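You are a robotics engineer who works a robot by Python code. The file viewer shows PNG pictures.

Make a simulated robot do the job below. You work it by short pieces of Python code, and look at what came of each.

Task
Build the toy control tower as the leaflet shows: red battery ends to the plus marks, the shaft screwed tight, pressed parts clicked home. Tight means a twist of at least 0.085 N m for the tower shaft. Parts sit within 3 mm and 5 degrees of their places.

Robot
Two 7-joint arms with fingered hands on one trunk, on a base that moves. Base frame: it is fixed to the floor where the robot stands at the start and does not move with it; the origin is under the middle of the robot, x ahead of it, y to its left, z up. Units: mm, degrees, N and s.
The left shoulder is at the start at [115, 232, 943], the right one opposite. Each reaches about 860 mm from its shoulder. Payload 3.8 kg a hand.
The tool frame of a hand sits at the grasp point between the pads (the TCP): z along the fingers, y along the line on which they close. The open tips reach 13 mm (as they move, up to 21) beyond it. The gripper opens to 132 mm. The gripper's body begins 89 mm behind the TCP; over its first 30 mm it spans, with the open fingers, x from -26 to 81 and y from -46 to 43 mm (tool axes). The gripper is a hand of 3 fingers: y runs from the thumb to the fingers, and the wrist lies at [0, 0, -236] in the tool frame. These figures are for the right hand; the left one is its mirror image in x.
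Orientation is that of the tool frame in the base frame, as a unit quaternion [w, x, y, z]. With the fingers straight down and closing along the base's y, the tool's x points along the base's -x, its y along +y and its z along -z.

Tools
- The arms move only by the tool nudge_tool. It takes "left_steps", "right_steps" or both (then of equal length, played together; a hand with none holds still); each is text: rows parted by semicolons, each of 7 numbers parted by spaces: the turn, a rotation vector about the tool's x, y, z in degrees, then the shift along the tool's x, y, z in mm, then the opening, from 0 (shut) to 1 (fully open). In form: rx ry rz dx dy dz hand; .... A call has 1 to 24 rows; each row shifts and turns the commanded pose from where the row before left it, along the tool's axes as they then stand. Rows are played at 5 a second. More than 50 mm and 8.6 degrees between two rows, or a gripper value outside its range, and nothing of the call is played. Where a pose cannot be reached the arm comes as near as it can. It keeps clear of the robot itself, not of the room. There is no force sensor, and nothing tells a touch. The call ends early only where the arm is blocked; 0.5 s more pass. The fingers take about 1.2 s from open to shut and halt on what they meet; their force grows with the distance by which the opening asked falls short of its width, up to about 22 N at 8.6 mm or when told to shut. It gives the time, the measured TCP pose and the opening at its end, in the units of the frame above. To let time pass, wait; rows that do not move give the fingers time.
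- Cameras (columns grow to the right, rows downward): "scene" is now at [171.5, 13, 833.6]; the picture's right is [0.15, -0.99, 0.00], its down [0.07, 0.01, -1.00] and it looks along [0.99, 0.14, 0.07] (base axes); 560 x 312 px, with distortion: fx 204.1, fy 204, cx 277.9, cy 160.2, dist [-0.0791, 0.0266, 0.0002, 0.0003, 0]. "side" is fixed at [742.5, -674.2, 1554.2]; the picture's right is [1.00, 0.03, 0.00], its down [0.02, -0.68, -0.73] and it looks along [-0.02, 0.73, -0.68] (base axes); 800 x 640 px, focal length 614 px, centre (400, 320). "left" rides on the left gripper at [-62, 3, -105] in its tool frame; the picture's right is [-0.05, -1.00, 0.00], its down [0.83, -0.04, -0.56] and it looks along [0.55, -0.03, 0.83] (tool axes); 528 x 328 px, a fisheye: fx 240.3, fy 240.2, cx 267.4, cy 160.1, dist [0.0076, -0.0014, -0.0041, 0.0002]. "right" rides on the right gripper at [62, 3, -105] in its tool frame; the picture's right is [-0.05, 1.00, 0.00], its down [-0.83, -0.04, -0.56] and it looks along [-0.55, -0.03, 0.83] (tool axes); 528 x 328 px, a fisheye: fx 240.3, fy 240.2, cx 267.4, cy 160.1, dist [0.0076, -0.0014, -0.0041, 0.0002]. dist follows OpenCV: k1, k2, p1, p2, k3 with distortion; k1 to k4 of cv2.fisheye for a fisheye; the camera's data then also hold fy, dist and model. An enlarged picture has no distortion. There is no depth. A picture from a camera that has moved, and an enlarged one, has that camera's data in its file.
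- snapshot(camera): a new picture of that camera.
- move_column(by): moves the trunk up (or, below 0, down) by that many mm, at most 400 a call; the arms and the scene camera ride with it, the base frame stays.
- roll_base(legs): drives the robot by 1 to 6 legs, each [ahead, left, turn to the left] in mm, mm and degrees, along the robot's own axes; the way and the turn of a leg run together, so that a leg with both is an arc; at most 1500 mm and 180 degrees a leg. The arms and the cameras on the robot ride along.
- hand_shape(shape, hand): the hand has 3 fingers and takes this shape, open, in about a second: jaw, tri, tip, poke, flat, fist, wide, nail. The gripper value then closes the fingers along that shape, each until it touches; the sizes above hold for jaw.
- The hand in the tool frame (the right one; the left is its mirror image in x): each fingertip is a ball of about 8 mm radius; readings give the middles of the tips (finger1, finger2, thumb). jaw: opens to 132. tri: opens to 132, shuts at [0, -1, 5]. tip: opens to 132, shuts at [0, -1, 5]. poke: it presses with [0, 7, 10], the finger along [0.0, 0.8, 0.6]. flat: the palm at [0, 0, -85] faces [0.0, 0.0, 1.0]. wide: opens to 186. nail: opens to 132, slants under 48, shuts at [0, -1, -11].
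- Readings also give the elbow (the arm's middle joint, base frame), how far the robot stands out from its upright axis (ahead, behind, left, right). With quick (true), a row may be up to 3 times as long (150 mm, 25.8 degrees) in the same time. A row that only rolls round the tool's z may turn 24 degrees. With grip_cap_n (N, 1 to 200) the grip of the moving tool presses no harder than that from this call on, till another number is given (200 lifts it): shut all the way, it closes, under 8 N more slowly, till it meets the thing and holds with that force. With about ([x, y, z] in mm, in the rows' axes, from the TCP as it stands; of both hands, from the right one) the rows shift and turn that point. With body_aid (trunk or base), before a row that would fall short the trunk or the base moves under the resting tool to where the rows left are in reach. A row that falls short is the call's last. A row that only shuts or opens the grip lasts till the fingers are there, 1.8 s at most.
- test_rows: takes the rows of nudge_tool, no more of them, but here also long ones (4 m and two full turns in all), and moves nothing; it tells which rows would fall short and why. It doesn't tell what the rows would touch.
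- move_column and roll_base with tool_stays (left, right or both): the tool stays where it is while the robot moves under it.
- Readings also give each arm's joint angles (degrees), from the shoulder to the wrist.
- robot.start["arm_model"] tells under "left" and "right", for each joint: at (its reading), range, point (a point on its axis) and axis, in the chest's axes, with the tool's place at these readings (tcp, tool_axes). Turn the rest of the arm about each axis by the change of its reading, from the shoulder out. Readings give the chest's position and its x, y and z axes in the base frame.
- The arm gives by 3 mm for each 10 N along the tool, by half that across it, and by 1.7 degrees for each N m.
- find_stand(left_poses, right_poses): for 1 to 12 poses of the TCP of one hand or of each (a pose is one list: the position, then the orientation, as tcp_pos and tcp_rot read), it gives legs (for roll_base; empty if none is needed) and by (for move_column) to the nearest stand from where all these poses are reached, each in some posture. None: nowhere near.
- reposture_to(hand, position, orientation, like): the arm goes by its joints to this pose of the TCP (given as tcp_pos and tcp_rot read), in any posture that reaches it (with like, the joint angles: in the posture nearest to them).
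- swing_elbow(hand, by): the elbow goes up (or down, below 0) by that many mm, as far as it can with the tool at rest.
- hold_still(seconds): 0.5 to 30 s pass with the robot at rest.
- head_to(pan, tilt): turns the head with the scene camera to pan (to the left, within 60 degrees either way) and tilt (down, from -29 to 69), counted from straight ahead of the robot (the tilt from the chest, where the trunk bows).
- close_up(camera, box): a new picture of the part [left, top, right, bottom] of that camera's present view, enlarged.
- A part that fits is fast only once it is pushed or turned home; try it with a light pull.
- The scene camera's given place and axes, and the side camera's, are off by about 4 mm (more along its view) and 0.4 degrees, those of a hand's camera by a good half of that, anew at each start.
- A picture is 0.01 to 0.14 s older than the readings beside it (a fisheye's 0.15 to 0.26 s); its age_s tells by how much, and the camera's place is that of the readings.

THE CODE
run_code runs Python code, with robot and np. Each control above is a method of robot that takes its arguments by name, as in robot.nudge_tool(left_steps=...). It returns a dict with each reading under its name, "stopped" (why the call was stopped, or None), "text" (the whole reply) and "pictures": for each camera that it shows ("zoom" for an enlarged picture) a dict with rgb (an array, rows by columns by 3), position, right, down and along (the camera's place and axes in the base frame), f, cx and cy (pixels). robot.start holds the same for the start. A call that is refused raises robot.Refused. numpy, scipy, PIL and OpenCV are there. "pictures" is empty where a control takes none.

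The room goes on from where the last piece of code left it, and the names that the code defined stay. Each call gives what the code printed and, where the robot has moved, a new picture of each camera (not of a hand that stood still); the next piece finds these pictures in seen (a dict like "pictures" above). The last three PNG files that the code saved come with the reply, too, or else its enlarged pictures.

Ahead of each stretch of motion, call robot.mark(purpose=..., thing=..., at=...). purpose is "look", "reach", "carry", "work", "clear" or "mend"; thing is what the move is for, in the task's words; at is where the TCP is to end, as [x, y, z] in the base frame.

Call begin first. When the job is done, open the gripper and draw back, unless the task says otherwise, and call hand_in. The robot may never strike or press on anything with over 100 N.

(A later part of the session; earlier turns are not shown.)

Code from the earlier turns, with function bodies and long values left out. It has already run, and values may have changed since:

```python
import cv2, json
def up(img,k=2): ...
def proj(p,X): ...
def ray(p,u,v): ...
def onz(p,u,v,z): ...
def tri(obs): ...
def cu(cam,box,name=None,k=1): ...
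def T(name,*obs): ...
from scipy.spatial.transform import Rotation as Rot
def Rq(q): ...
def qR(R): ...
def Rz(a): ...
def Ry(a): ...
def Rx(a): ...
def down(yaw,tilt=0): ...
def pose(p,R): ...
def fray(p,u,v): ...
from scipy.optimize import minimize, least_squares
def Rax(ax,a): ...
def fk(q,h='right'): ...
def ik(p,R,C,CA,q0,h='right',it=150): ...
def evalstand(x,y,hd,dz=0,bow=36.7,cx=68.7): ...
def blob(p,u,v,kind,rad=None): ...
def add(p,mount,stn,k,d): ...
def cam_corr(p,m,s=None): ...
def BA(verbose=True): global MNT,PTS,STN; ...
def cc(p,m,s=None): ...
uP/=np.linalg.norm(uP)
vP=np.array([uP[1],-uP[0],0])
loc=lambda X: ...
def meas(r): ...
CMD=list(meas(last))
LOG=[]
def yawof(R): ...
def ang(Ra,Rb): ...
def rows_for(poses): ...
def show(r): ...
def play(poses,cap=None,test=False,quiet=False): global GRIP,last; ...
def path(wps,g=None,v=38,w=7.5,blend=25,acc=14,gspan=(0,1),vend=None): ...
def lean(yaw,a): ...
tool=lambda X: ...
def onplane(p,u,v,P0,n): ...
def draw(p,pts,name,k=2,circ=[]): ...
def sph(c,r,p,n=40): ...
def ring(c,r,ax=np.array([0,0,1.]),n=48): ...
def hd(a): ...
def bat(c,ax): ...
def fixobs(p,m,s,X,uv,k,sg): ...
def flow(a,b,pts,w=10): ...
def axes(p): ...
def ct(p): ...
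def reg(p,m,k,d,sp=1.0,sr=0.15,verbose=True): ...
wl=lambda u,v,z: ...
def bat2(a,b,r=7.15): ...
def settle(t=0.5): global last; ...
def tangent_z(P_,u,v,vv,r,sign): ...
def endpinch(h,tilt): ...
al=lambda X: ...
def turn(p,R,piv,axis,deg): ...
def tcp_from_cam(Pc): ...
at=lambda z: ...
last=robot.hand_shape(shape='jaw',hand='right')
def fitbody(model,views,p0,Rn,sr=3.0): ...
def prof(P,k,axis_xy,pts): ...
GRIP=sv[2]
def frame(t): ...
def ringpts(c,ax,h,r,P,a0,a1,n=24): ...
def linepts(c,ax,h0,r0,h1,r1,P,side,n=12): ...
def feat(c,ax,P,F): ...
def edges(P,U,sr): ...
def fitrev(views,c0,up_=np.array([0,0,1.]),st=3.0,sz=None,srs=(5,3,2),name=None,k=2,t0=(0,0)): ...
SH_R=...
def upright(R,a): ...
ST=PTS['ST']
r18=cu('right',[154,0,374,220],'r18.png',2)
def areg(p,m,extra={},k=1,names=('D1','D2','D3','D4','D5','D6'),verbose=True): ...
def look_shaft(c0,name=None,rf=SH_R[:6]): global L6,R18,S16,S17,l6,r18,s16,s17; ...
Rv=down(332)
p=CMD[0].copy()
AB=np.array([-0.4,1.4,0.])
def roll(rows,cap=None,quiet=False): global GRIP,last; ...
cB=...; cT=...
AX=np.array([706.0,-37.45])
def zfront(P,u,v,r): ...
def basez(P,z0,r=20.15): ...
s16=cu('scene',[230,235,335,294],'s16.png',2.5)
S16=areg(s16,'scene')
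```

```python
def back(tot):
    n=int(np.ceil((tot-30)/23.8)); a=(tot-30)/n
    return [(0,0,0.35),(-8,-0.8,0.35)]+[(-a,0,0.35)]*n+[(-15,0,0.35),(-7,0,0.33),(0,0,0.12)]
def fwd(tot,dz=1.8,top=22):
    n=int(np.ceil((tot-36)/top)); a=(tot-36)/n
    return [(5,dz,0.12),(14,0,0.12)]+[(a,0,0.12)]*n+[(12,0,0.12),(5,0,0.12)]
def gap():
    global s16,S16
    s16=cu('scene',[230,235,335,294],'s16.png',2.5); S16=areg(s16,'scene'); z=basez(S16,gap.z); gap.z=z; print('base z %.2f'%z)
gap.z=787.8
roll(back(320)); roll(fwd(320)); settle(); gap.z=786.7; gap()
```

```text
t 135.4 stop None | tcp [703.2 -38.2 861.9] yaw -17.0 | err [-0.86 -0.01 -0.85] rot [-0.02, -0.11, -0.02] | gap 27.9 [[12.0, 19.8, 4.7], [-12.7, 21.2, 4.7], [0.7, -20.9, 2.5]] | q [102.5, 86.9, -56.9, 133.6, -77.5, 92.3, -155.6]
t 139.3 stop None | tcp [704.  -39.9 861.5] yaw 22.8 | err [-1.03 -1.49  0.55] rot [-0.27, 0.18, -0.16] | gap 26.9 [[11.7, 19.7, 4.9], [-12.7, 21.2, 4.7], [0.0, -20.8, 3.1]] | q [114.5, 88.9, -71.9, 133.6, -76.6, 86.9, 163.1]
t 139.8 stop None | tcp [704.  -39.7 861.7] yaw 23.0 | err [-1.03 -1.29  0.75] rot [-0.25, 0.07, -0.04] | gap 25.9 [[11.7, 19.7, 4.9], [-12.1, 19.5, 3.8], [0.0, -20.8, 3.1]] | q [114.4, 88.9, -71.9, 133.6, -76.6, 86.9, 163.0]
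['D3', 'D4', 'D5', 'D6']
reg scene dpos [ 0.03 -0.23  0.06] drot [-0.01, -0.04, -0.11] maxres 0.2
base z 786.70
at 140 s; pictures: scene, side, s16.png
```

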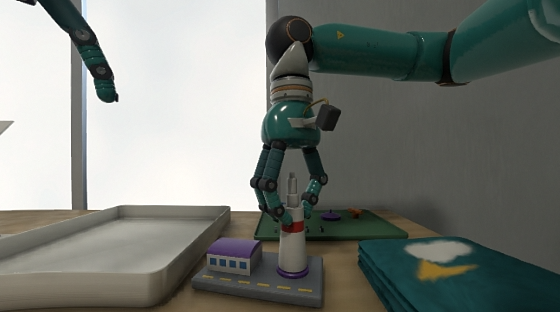

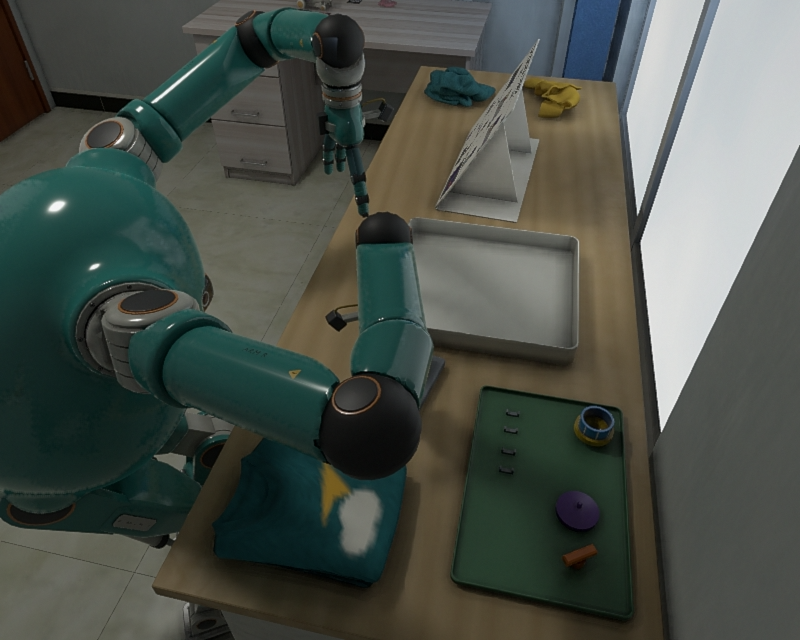

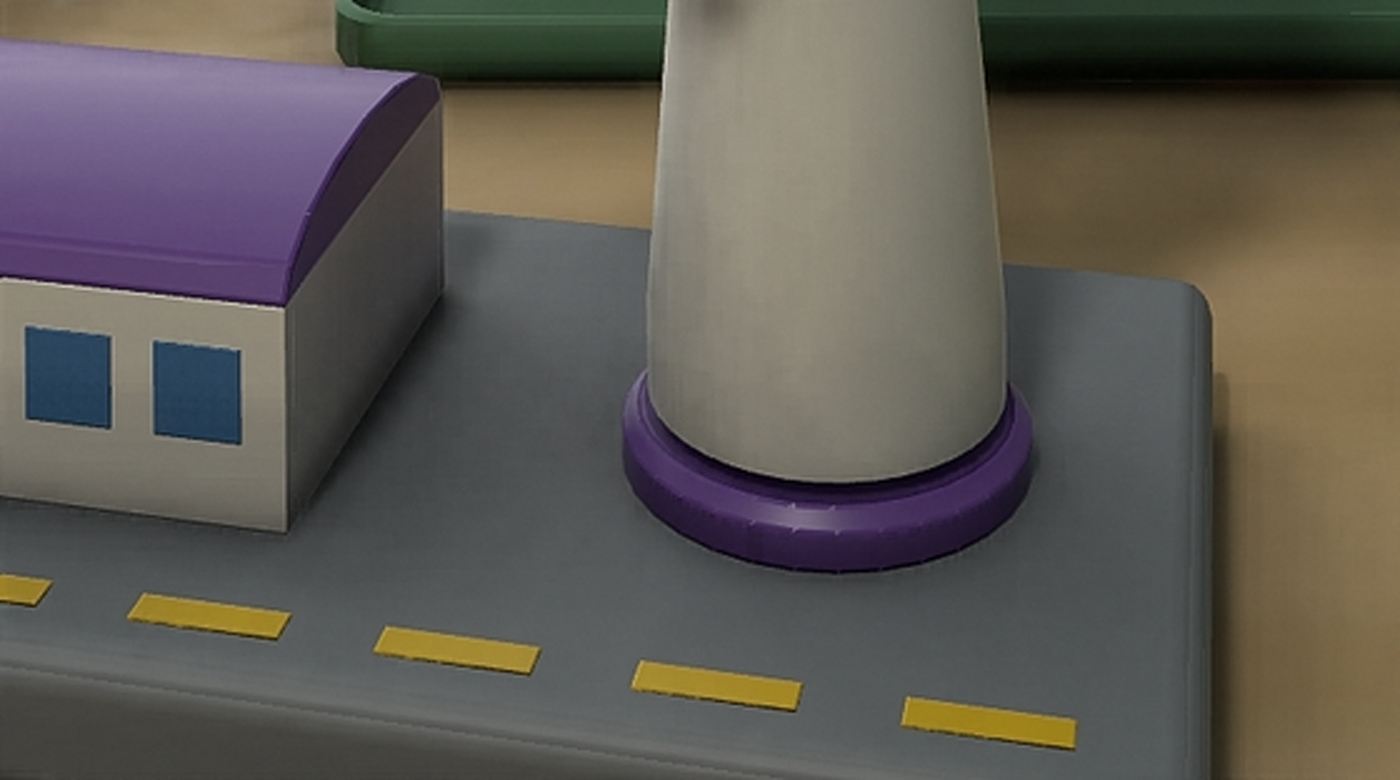

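```python
roll(back(324)); roll(fwd(324)); settle(); gap.z=785.6; gap()
```

```text
t 145.6 stop None | tcp [704.2 -37.6 862.7] yaw -13.1 | err [0.06 0.64 0.95] rot [-0.13, -0.1, -0.1] | gap 26.4 [[12.2, 20.9, 5.5], [-12.3, 20.5, 4.8], [0.0, -20.8, 3.1]] | q [101.0, 86.6, -56.3, 133.8, -78.4, 92.3, -159.4]
t 149.5 stop None | tcp [705.4 -38.8 860.7] yaw 22.6 | err [ 0.37 -0.39  0.75] rot [-0.2, -0.16, -0.4] | gap 26.6 [[12.3, 20.6, 4.5], [-11.4, 20.4, 4.8], [0.0, -20.8, 3.1]] | q [111.8, 88.6, -70.0, 133.7, -77.7, 87.2, 163.6]
t 150.0 stop None | tcp [705.4 -38.8 860.7] yaw 22.6 | err [ 0.37 -0.39  0.75] rot [-0.2, -0.16, -0.4] | gap 26.6 [[12.3, 20.6, 4.5], [-11.4, 20.4, 4.8], [0.0, -20.8, 3.1]] | q [111.8, 88.6, -70.0, 133.7, -77.7, 87.2, 163.6]
['D3', 'D4', 'D5']
reg scene dpos [ 0.06 -0.22 -0.07] drot [-0.01, -0.02, -0.08] maxres 0.2
base z 785.57
at 150 s; pictures: scene, side, s16.png
```

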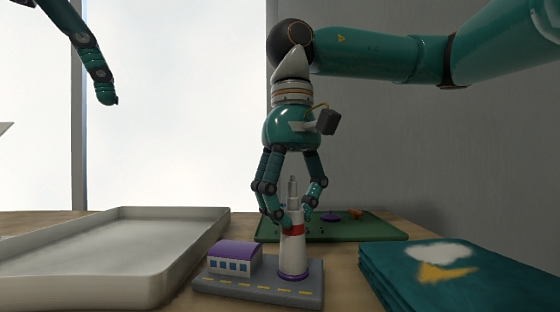

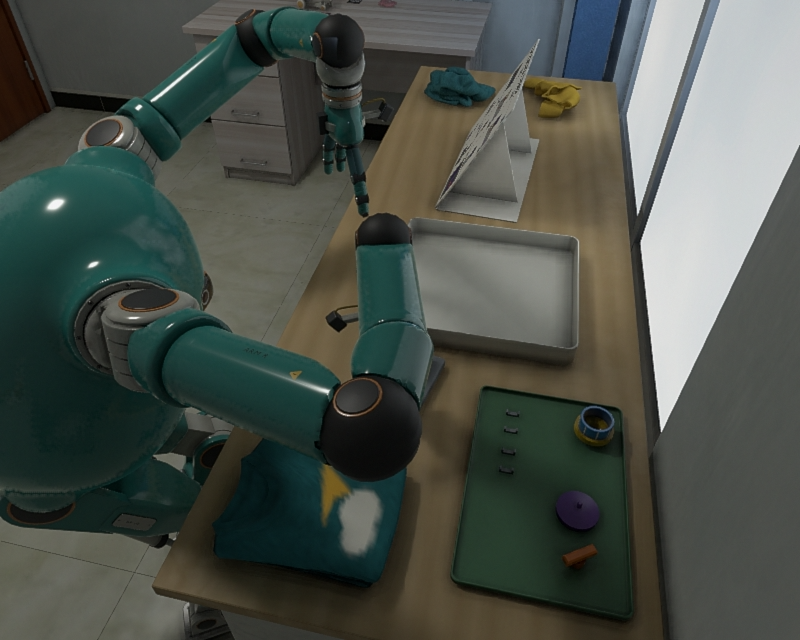

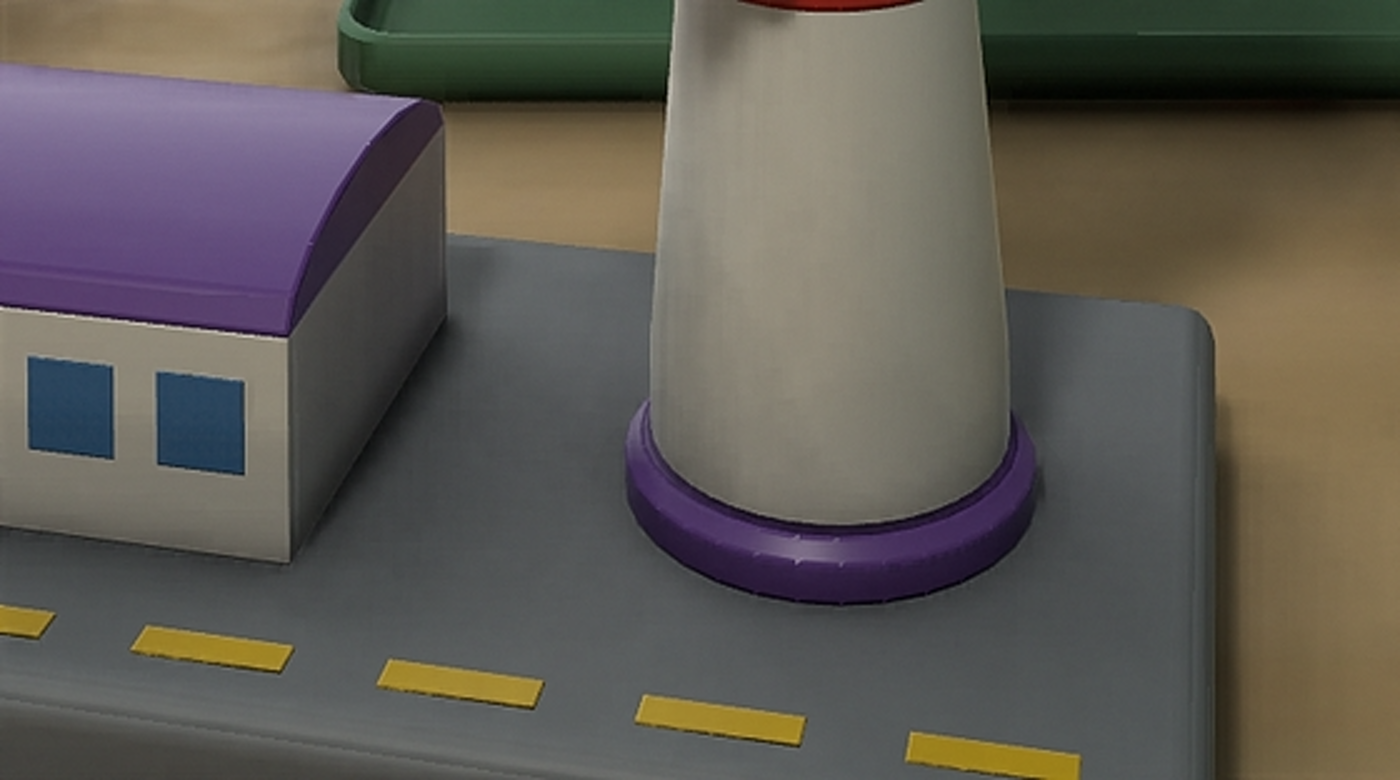

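```python
z6=cu('scene',[268,262,320,291],'z6.png',2.5)
for r_ in (21.0,21.2,21.5): print(r_,zfront(S16,830/2.5,537/2.5,r_))
print(zfront(S16,830/2.5,525.5/2.5,20.15),zfront(S16,830/2.5,525.5/2.5,20.0),zfront(S16,830/2.5,603/2.5,23.0))
prof(S16,2.5,AX,{'shaft':((651,440),(1011,440)),'disc':((626,475),(1036,475))})
```

```text
21.0 784.7863513275424
21.2 784.9028612858419
21.5 785.0776261476558
785.4904459541589 785.4037447232015 779.1428703990298
shaft dia 40.3 z 783.4 h 18.5 c [705.95 -37.67]
disc dia 45.9 z 779.5 h 14.6 c [705.96 -37.61]
at 150 s; pictures: z6.png
```

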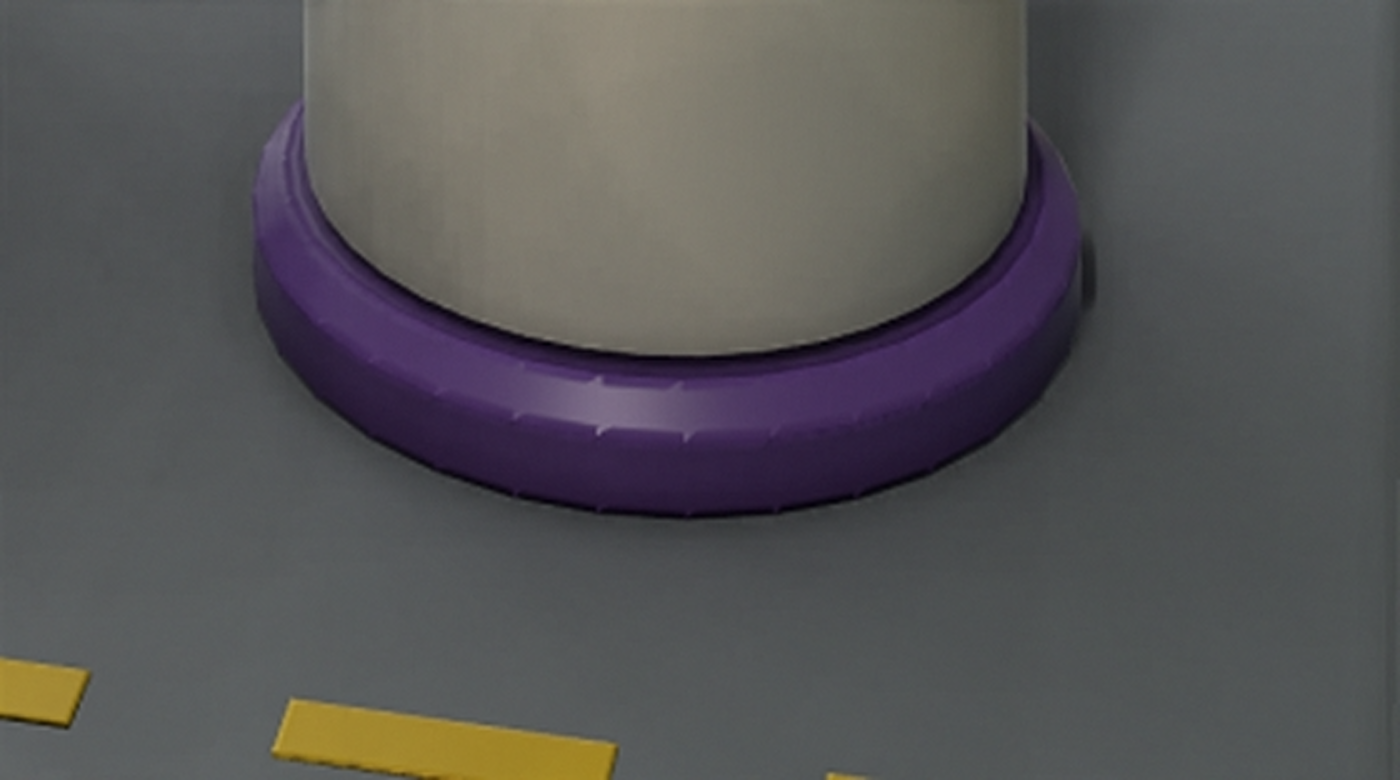

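```python
def plate():
    global s18
    s18=cu('scene',[185,240,335,306]); P=cc(s18,'scene'); out=[]
    for n in ('D1','D2','D3','D4','D5','D6'):
        u=proj(P,PTS[n])
        try: b=blob(s18,u[0],u[1],'y'); out.append(onz(P,b[0],b[1],779.0)-PTS[n])
        except Exception as e: out.append(np.full(3,np.nan))
    out=np.array(out); print('dash du',np.round(out@uP,1),'dv',np.round(out@vP,1)); return out
def gap():
    global s16,S16
    s16=cu('scene',[230,243,335,302],'s16.png',2.5); S16=areg(s16,'scene',verbose=False); z=basez(S16,gap.z); gap.z=z; print('base z %.2f'%z)
gap.z=785.57; gap(); plate()
roll(back(280)); roll(fwd(110,dz=1.6,top=19)); settle(); gap(); plate()
```

```text
base z 785.64
dash du [0.4 0.4 0.4 0.4 0.3 0.3] dv [ 0.4  0.3  0.2  0.1 -0.  -0.1]
t 155.2 stop None | tcp [704.1 -36.6 860.6] yaw -57.1 | err [ 0.64  0.79 -0.15] rot [-0.16, -0.3, -0.13] | gap 27.0 [[11.8, 19.4, 5.5], [-11.8, 21.1, 4.9], [-0.3, -20.7, 2.5]] | q [100.9, 86.1, -57.1, 133.9, -79.1, 91.9, -114.8]
t 157.2 stop None | tcp [704.3 -35.5 859.9] yaw -167.0 | err [-0.62  0.01  0.75] rot [-0.13, 0.1, -0.03] | gap 25.3 [[11.8, 19.4, 5.5], [-11.8, 21.1, 4.9], [0.6, -21.3, 4.2]] | q [106.3, 86.9, -63.0, 133.2, -78.1, 89.9, -5.8]
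t 157.7 stop None | tcp [704.4 -35.6 859.9] yaw -167.3 | err [-0.52 -0.09  0.75] rot [-0.1, -0.13, -0.26] | gap 25.3 [[11.8, 19.4, 5.5], [-11.8, 21.1, 4.9], [0.6, -21.3, 4.2]] | q [106.3, 86.9, -63.0, 133.3, -78.1, 89.9, -5.7]
base z 785.23
dash du [0.2 0.3 0.3 0.3 0.3 0.3] dv [ 0.2  0.2  0.1 -0.  -0.1 -0.2]
at 158 s; pictures: scene, right, side, s16.png
```

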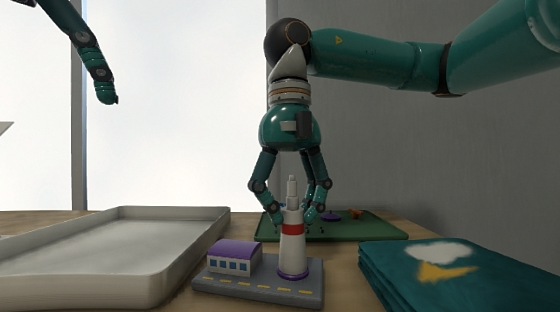

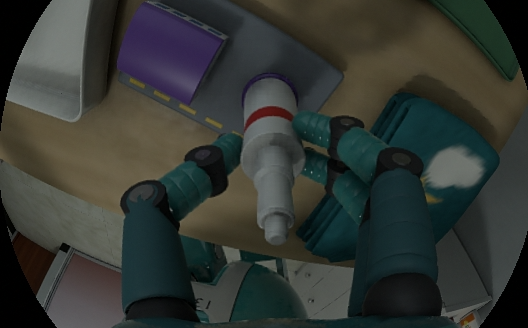

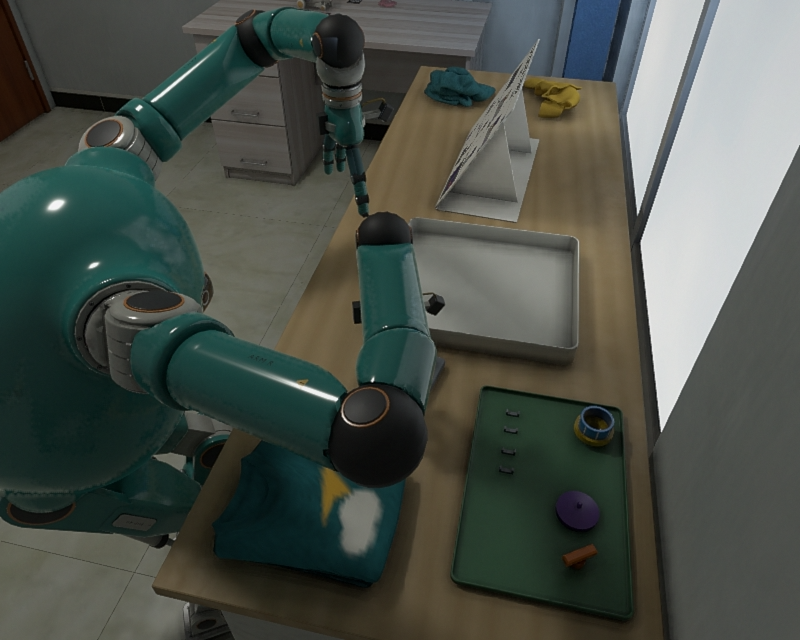

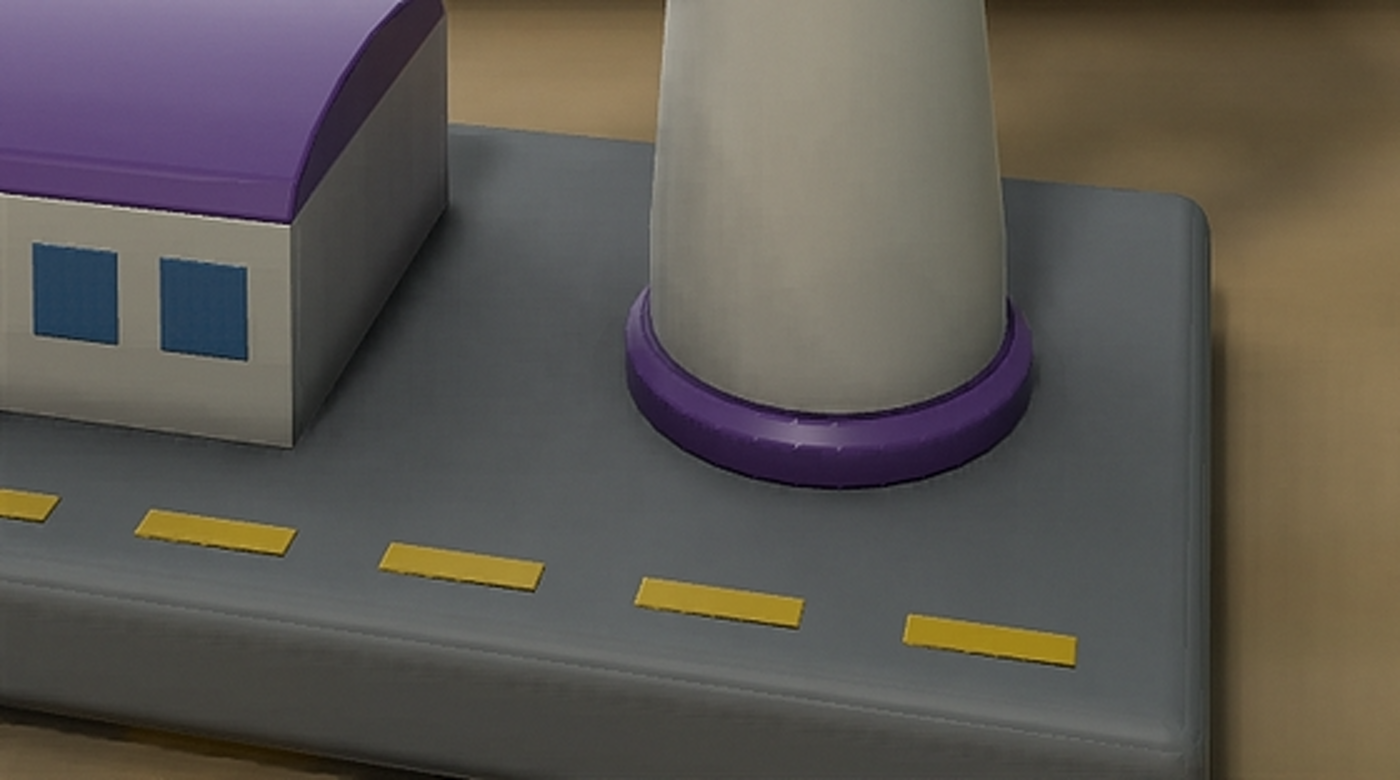

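```python
def dashes(p,P):
    im=cv2.GaussianBlur(p['rgb'].astype(np.float32),(0,0),0.6); s=(im[...,0]+im[...,1])/2-im[...,2]; g=im[...,1]/(im[...,2]+5)
    mk=((s>30)&(g>2.0)).astype(np.uint8); n,lab,st,ce=cv2.connectedComponentsWithStats(mk,connectivity=4); H,W=mk.shape; out={}
    for l in range(1,n):
        x,y,w,h,a=st[l]
        if a<20 or x==0 or y==0 or x+w>=W or y+h>=H: continue
        vv,uu=np.nonzero(lab==l); X=np.array([onz(P,u+.5,v+.5,779.0) for u,v in zip(uu[::2],vv[::2])]); c=X.mean(0); ln=np.ptp(X@uP)
        nm=min(('D1','D2','D3','D4','D5','D6'),key=lambda k:np.linalg.norm(PTS[k]-c))
        if np.linalg.norm(PTS[nm]-c)<11 and 14.5<ln<19.5: out[nm]=c
    return out
def lag(box=[100,0,350,250]):
    p=cu('right',box); P=cc(p,'right'); d=dashes(p,P)
    if len(d)<3: print('few dashes',list(d)); return None
    X=np.array(list(d.values())); Y=np.array([PTS[k] for k in d]); a=np.polyfit(Y@uP,(X-Y)@vP,1)[0]
    y=yawof(tcp_from_cam(P)[1])+np.degrees(a); e=(y-yawof(CMD[1])+180)%360-180
    print('  hand yaw - commanded (rel. plate) %.2f'%e,list(d)); return e
lag()
for i in range(3):
    roll([(7,0,0.12),(8,0,0.12)],quiet=True); settle(); gap(); o=plate(); lag()
    if np.nanmax(np.abs(o[:,:2]))>1.5: break
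```

```text
few dashes []
t 158.9 stop None | tcp [704.7 -35.7 859.7] yaw 177.7 | err [-0.6  -0.12  0.55] rot [-0.11, 0.0, -0.29] | gap 25.2 [[11.8, 19.4, 5.5], [-11.8, 21.1, 4.9], [0.6, -21.3, 4.2]] | q [106.3, 86.9, -63.0, 133.2, -78.2, 89.9, 9.3]
base z 785.16
dash du [0.2 0.3 0.3 0.3 0.2 0.3] dv [ 0.2  0.1  0.  -0.  -0.2 -0.2]
few dashes []
t 160.1 stop None | tcp [704.5 -35.6 859.8] yaw 163.1 | err [-1.14  0.14  0.65] rot [-0.24, -0.08, 0.09] | gap 24.9 [[11.8, 19.4, 5.5], [-11.8, 21.1, 4.9], [0.6, -21.3, 4.2]] | q [106.3, 86.9, -63.0, 133.2, -78.1, 90.0, 24.0]
base z 785.16
dash du [0.3 0.3 0.3 0.4 0.3 0.3] dv [ 0.3  0.2  0.1  0.  -0.1 -0.1]
few dashes []
t 161.4 stop None | tcp [707.5 -36.7 859.4] yaw 148.2 | err [ 1.57 -0.71  0.25] rot [-0.39, -0.13, 0.2] | gap 25.4 [[11.5, 18.0, 5.2], [-11.8, 21.1, 4.9], [0.1, -21.4, 3.4]] | q [106.6, 87.0, -64.3, 133.1, -78.6, 89.4, 38.5]
base z 785.16
blob off y 372.17645720899174 221.63764451315694 [369.91 223.89]
blob off y 451.05979877678146 232.57198089042026 [449.13 235.81]
dash du [0.5 0.6 0.6 0.6 0.  0. ] dv [ 0.3 -0.  -0.4 -0.8  0.1  0.1]
few dashes []
at 161 s; pictures: scene, right, side, s16.png
```

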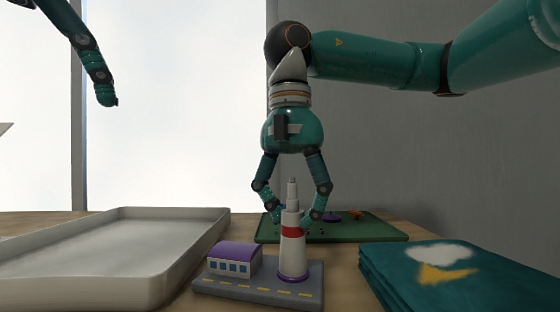

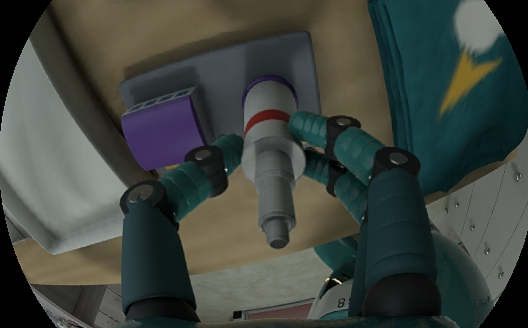

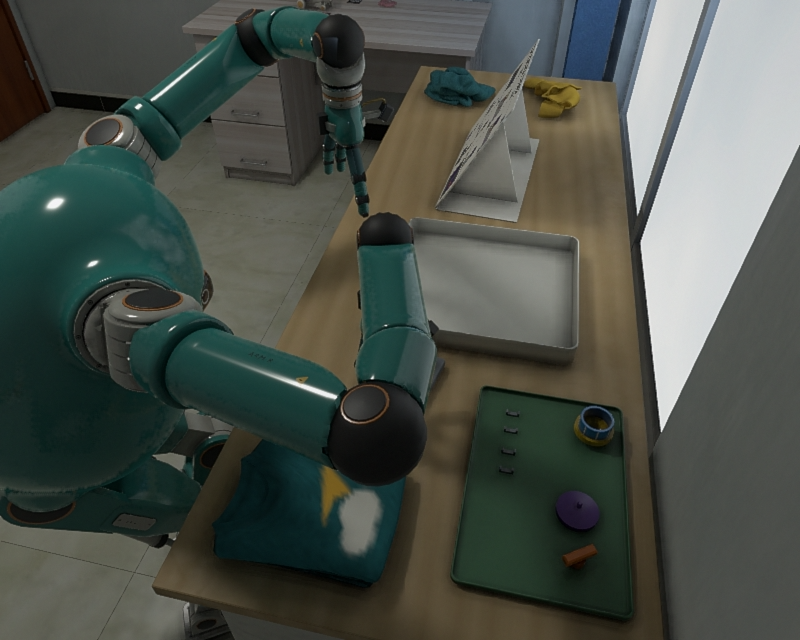

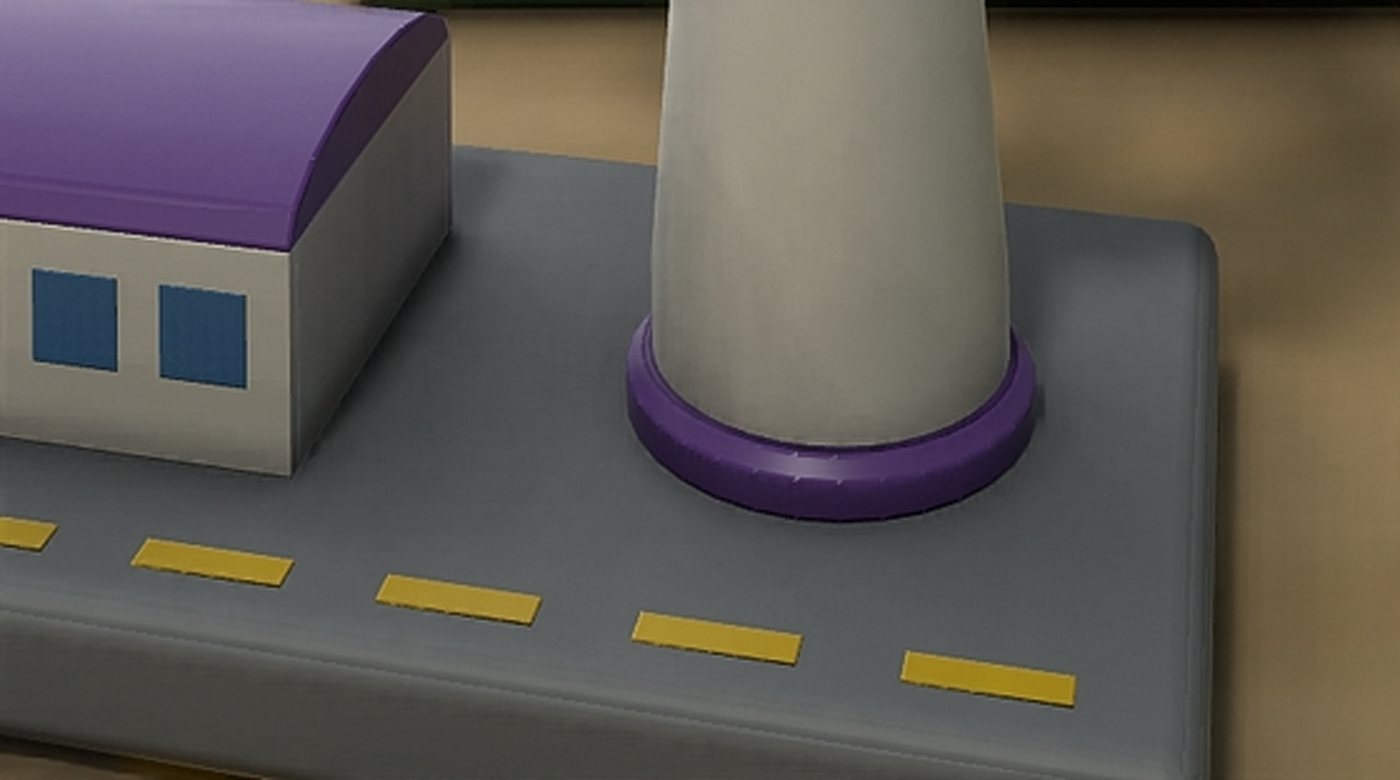

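```python
rA=cu('right',[120,0,400,280])
roll([(0,1.8,0.12),(4,0,0.12),(5,0,0.12)]); 
rB0=cu('right',[120,0,400,280])
settle()
rB=cu('right',[120,0,400,280],'rB.png',2)
gap()
s18=cu('scene',[185,240,335,306],'s18.png',2); d=dashes(s18,cc(s18,'scene'))
for k_ in sorted(d): print(k_,round((d[k_]-PTS[k_])@uP,2),round((d[k_]-PTS[k_])@vP,2))
```

```text
t 162.3 stop None | tcp [708.  -38.2 859.3] yaw 138.9 | err [ 1.93 -2.03  1.95] rot [-0.34, -0.24, -0.11] | gap 25.8 [[12.2, 17.0, 4.8], [-12.2, 21.7, 4.8], [0.8, -20.3, 3.3]] | q [106.4, 87.4, -64.3, 133.3, -78.7, 89.2, 47.7]
t 162.8 stop None | tcp [708.  -38.1 859.4] yaw 138.9 | err [ 1.93 -1.93  2.05] rot [-0.34, -0.24, -0.11] | gap 25.3 [[12.2, 17.0, 4.8], [-12.2, 21.7, 4.8], [0.8, -20.3, 3.3]] | q [106.4, 87.4, -64.2, 133.3, -78.7, 89.2, 47.7]
base z 785.23
D2 0.65 -0.28
D3 0.62 -0.88
D4 1.0 -1.34
D5 0.46 -1.92
D6 0.6 -2.43
at 163 s; pictures: scene, right, side, rB.png, s16.png, s18.png
```

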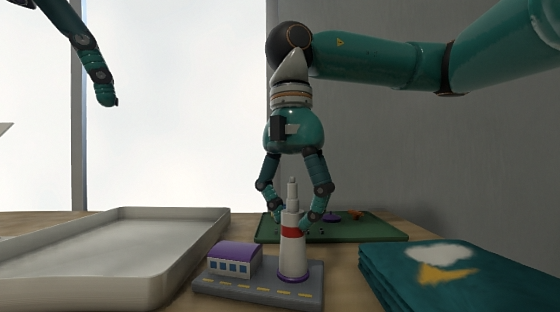

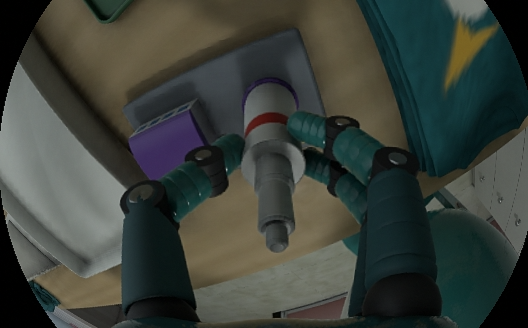

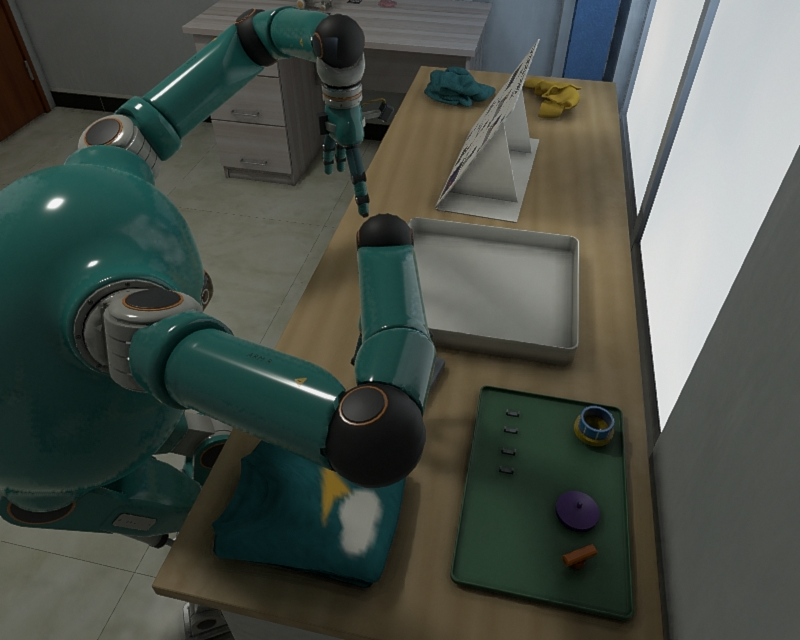

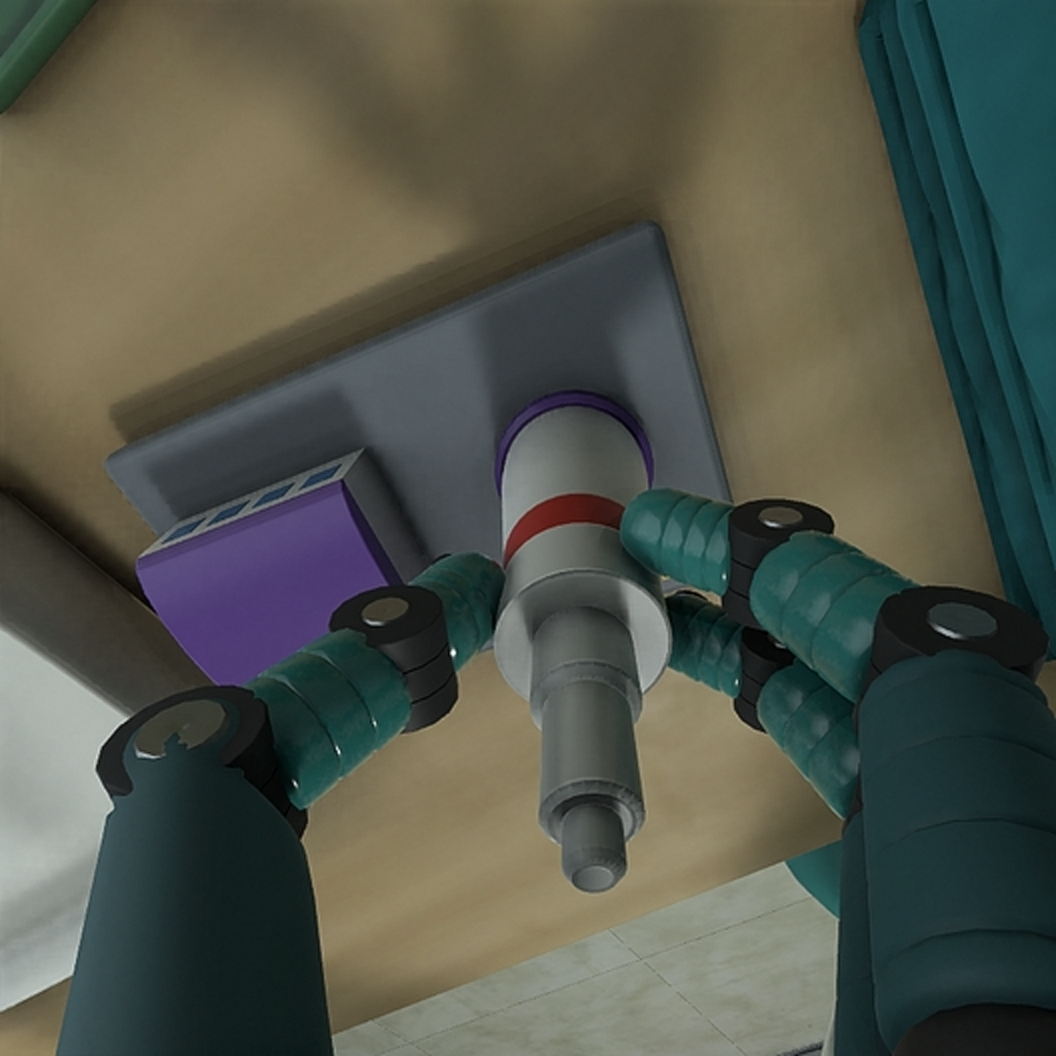

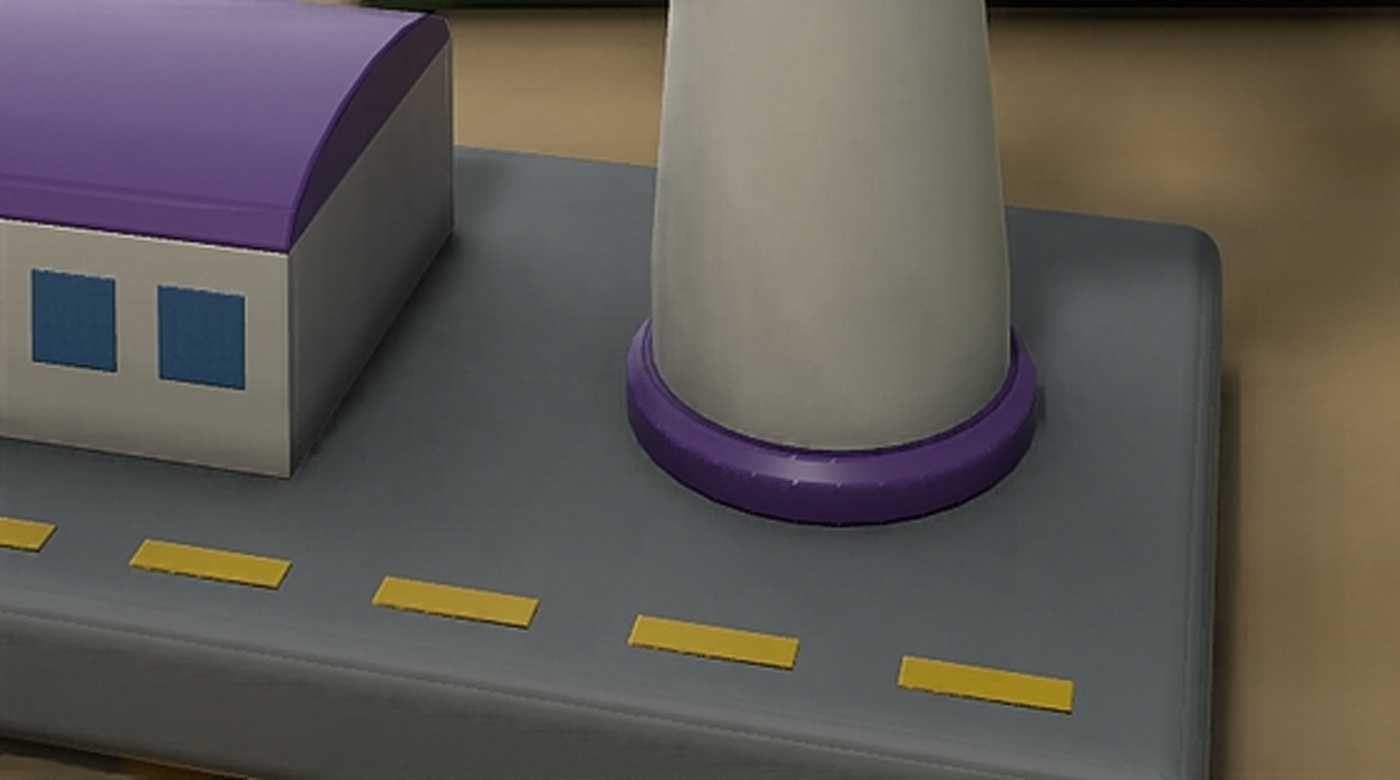

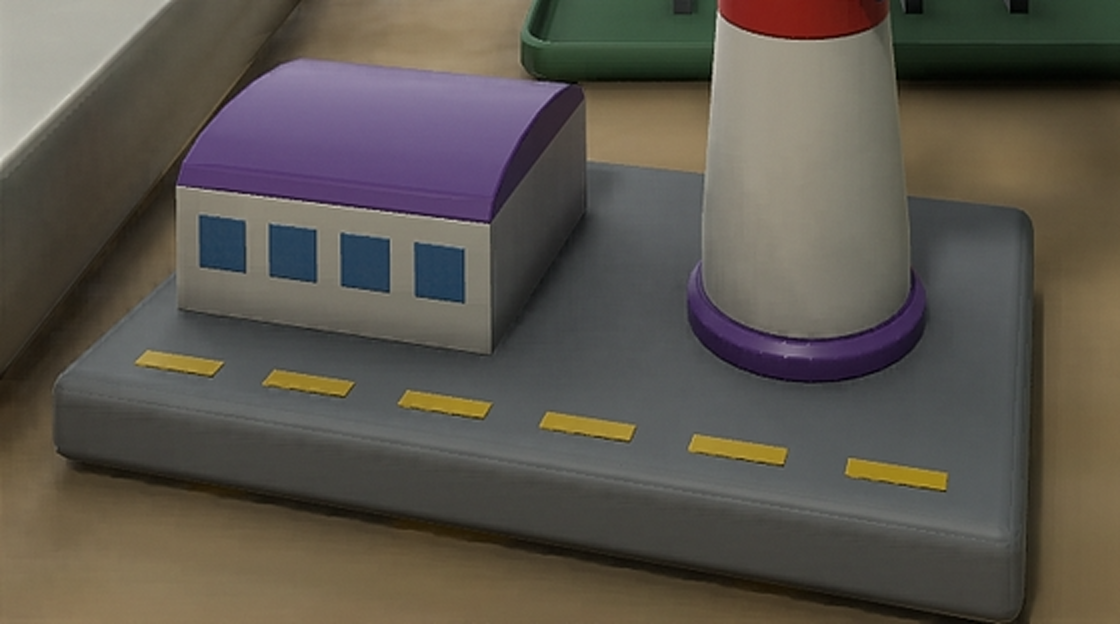

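```python
robot.mark(purpose='clear',thing='tower shaft',at=CMD[0].round(1).tolist())
roll([(0,0,0.48)]); settle()
rC=cu('right',[120,0,400,280],'rC.png',2)
import glob,os
print(sorted(glob.glob('*.png'),key=os.path.getmtime)[:40], os.getcwd())
```

```text
t 164.2 stop None | tcp [706.5 -38.3 857.9] yaw 138.8 | err [ 0.43 -2.13  0.55] rot [-0.29, -0.13, -0.22] | gap 62.1 [[11.6, 39.0, 4.5], [-11.9, 38.4, 4.7], [-0.7, -39.3, 4.5]] | q [106.3, 87.4, -64.3, 133.5, -78.9, 89.0, 48.1]
t 164.7 stop None | tcp [706.6 -38.3 857.9] yaw 138.8 | err [ 0.53 -2.13  0.55] rot [-0.29, -0.13, -0.22] | gap 62.1 [[11.6, 39.0, 4.5], [-11.9, 38.4, 4.7], [-0.7, -39.3, 4.5]] | q [106.3, 87.4, -64.3, 133.5, -78.9, 89.0, 48.0]
['l0.png', 'l1.png', 'leaf.png', 'a.png', 'b.png', 'c.png', 's12.png', 'r13.png', 's13.png', 'r14.png', 'l5.png', 's14.png', 'r15.png', 'r16.png', 'r17.png', 'sc.png', 'sd.png', 's15.png', 'l6.png', 's17.png', 'f0.png', 'f1.png', 'f2.png', 'f3.png', 'r19.png', 'r18.png', 'z6.png', 'rB.png', 's16.png', 's18.png', 'rC.png'] /workdir/runs/start0
at 165 s; pictures: scene, right, side, rC.png
```

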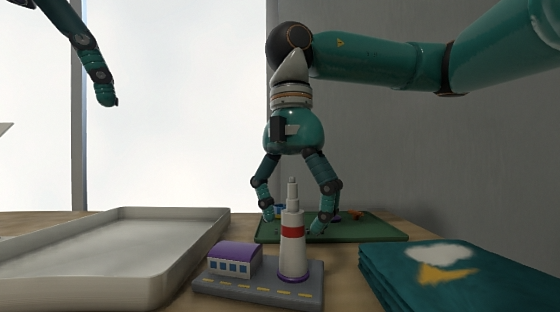

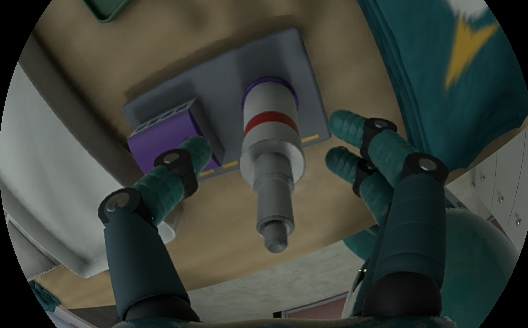

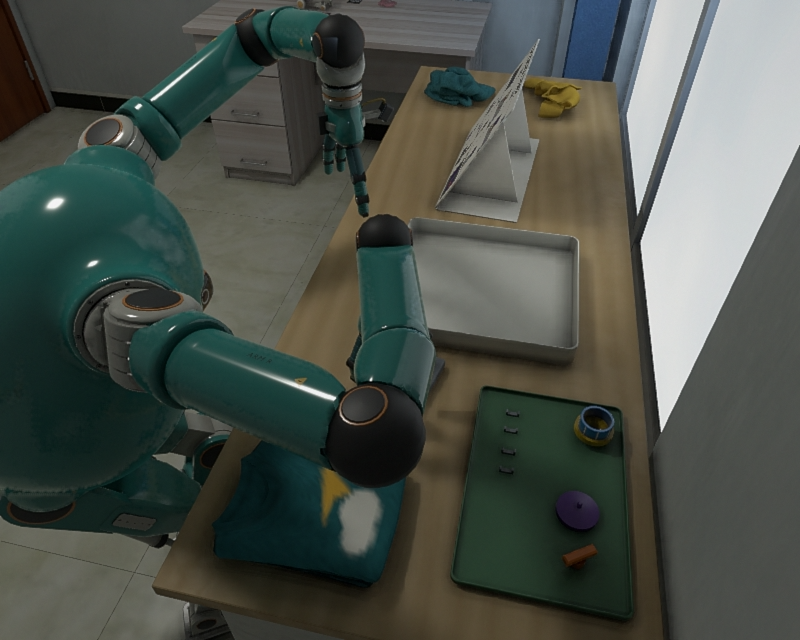

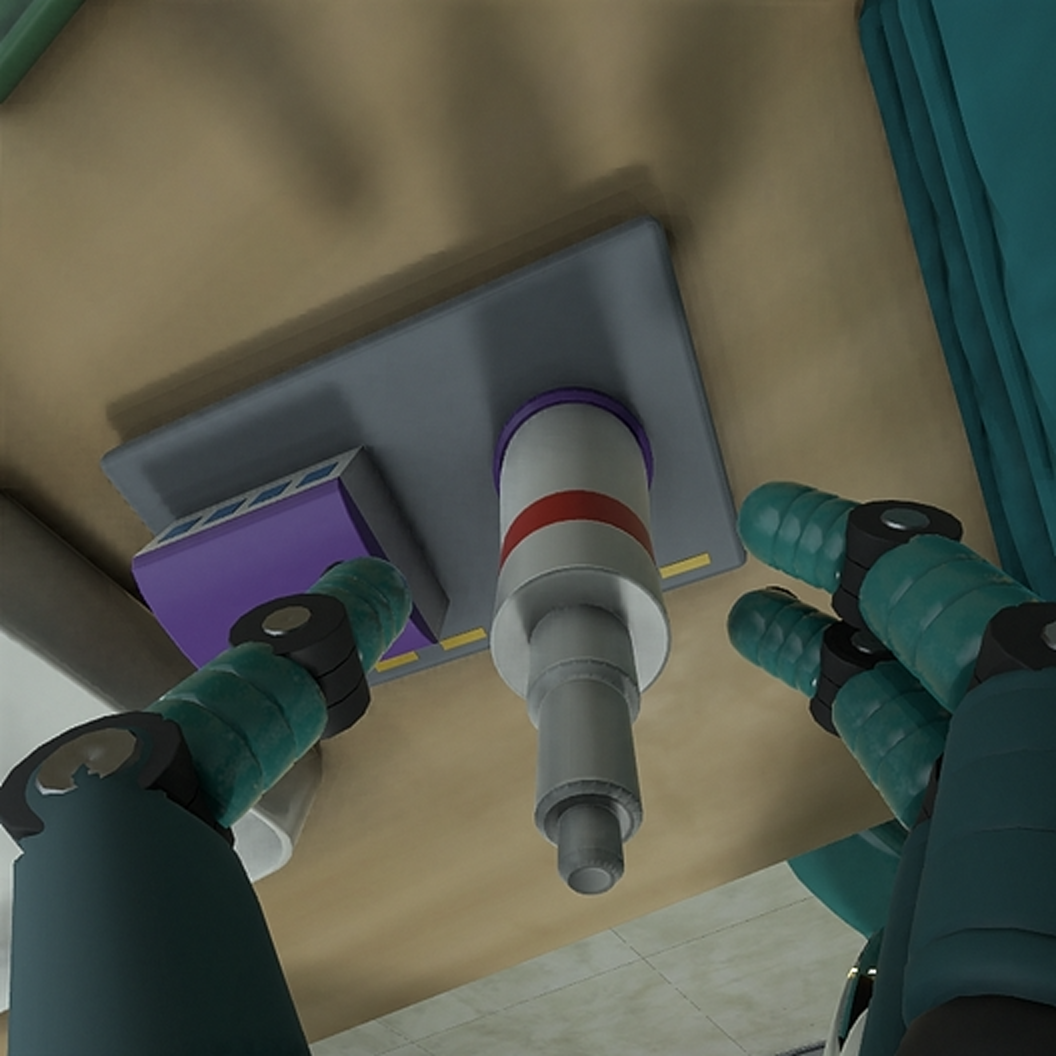

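```python
F=[(650,224,779),(110,463,779),(361,452,779),(345,482,803),(140,562,803),(315,475,793),(270,496,793),(225,515,793),(183,533,793),(866,26,790),(643,958,0),(612,932,0),(8,492,800),(575,402,783)]
uv=np.array([f[:2] for f in F])/2.
def motion(a,b):
    Pa=cc(a,'right'); fl=np.array(flow(a['rgb'],b['rgb'],uv,w=7)); X=np.array([onz(Pa,u+.5,v+.5,f[2]) for (u,v),f in zip(uv,F)])
    def mk(e):
        Q=Rot.from_rotvec(np.radians(e[3:])).as_matrix(); o=dict(Pa); piv=np.array([706,-38,858.])
        o.update(position=piv+e[:3]+Q@(Pa['position']-piv),right=Q@Pa['right'],down=Q@Pa['down'],along=Q@Pa['along']); return o
    s=least_squares(lambda e:(proj(mk(e),X)-uv-.5-fl).ravel(),np.zeros(6),loss='cauchy',f_scale=0.2)
    print('shift',s.x[:3],'rot',np.round(s.x[3:],3),'res',np.round(np.abs(s.fun).reshape(-1,2).max(1),2))
np.set_printoptions(precision=3)
motion(rB,rC); motion(rB0,rB)
np.set_printoptions(precision=2)
```

```text
shift [-1.028  0.349 -0.922] rot [ 0.099 -0.005 -0.154] res [5.19 0.45 0.14 0.08 0.03 0.1  0.02 0.23 0.08 0.38 0.09 0.19 2.   0.1 ]
shift [ 0.15  -0.104  0.048] rot [-0.056  0.014 -0.937] res [0.19 0.16 0.18 0.04 0.11 0.09 0.27 0.38 0.2  0.1  0.13 0.04 1.6  0.36]
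at 165 s; pictures: none, as the robot has not moved
```

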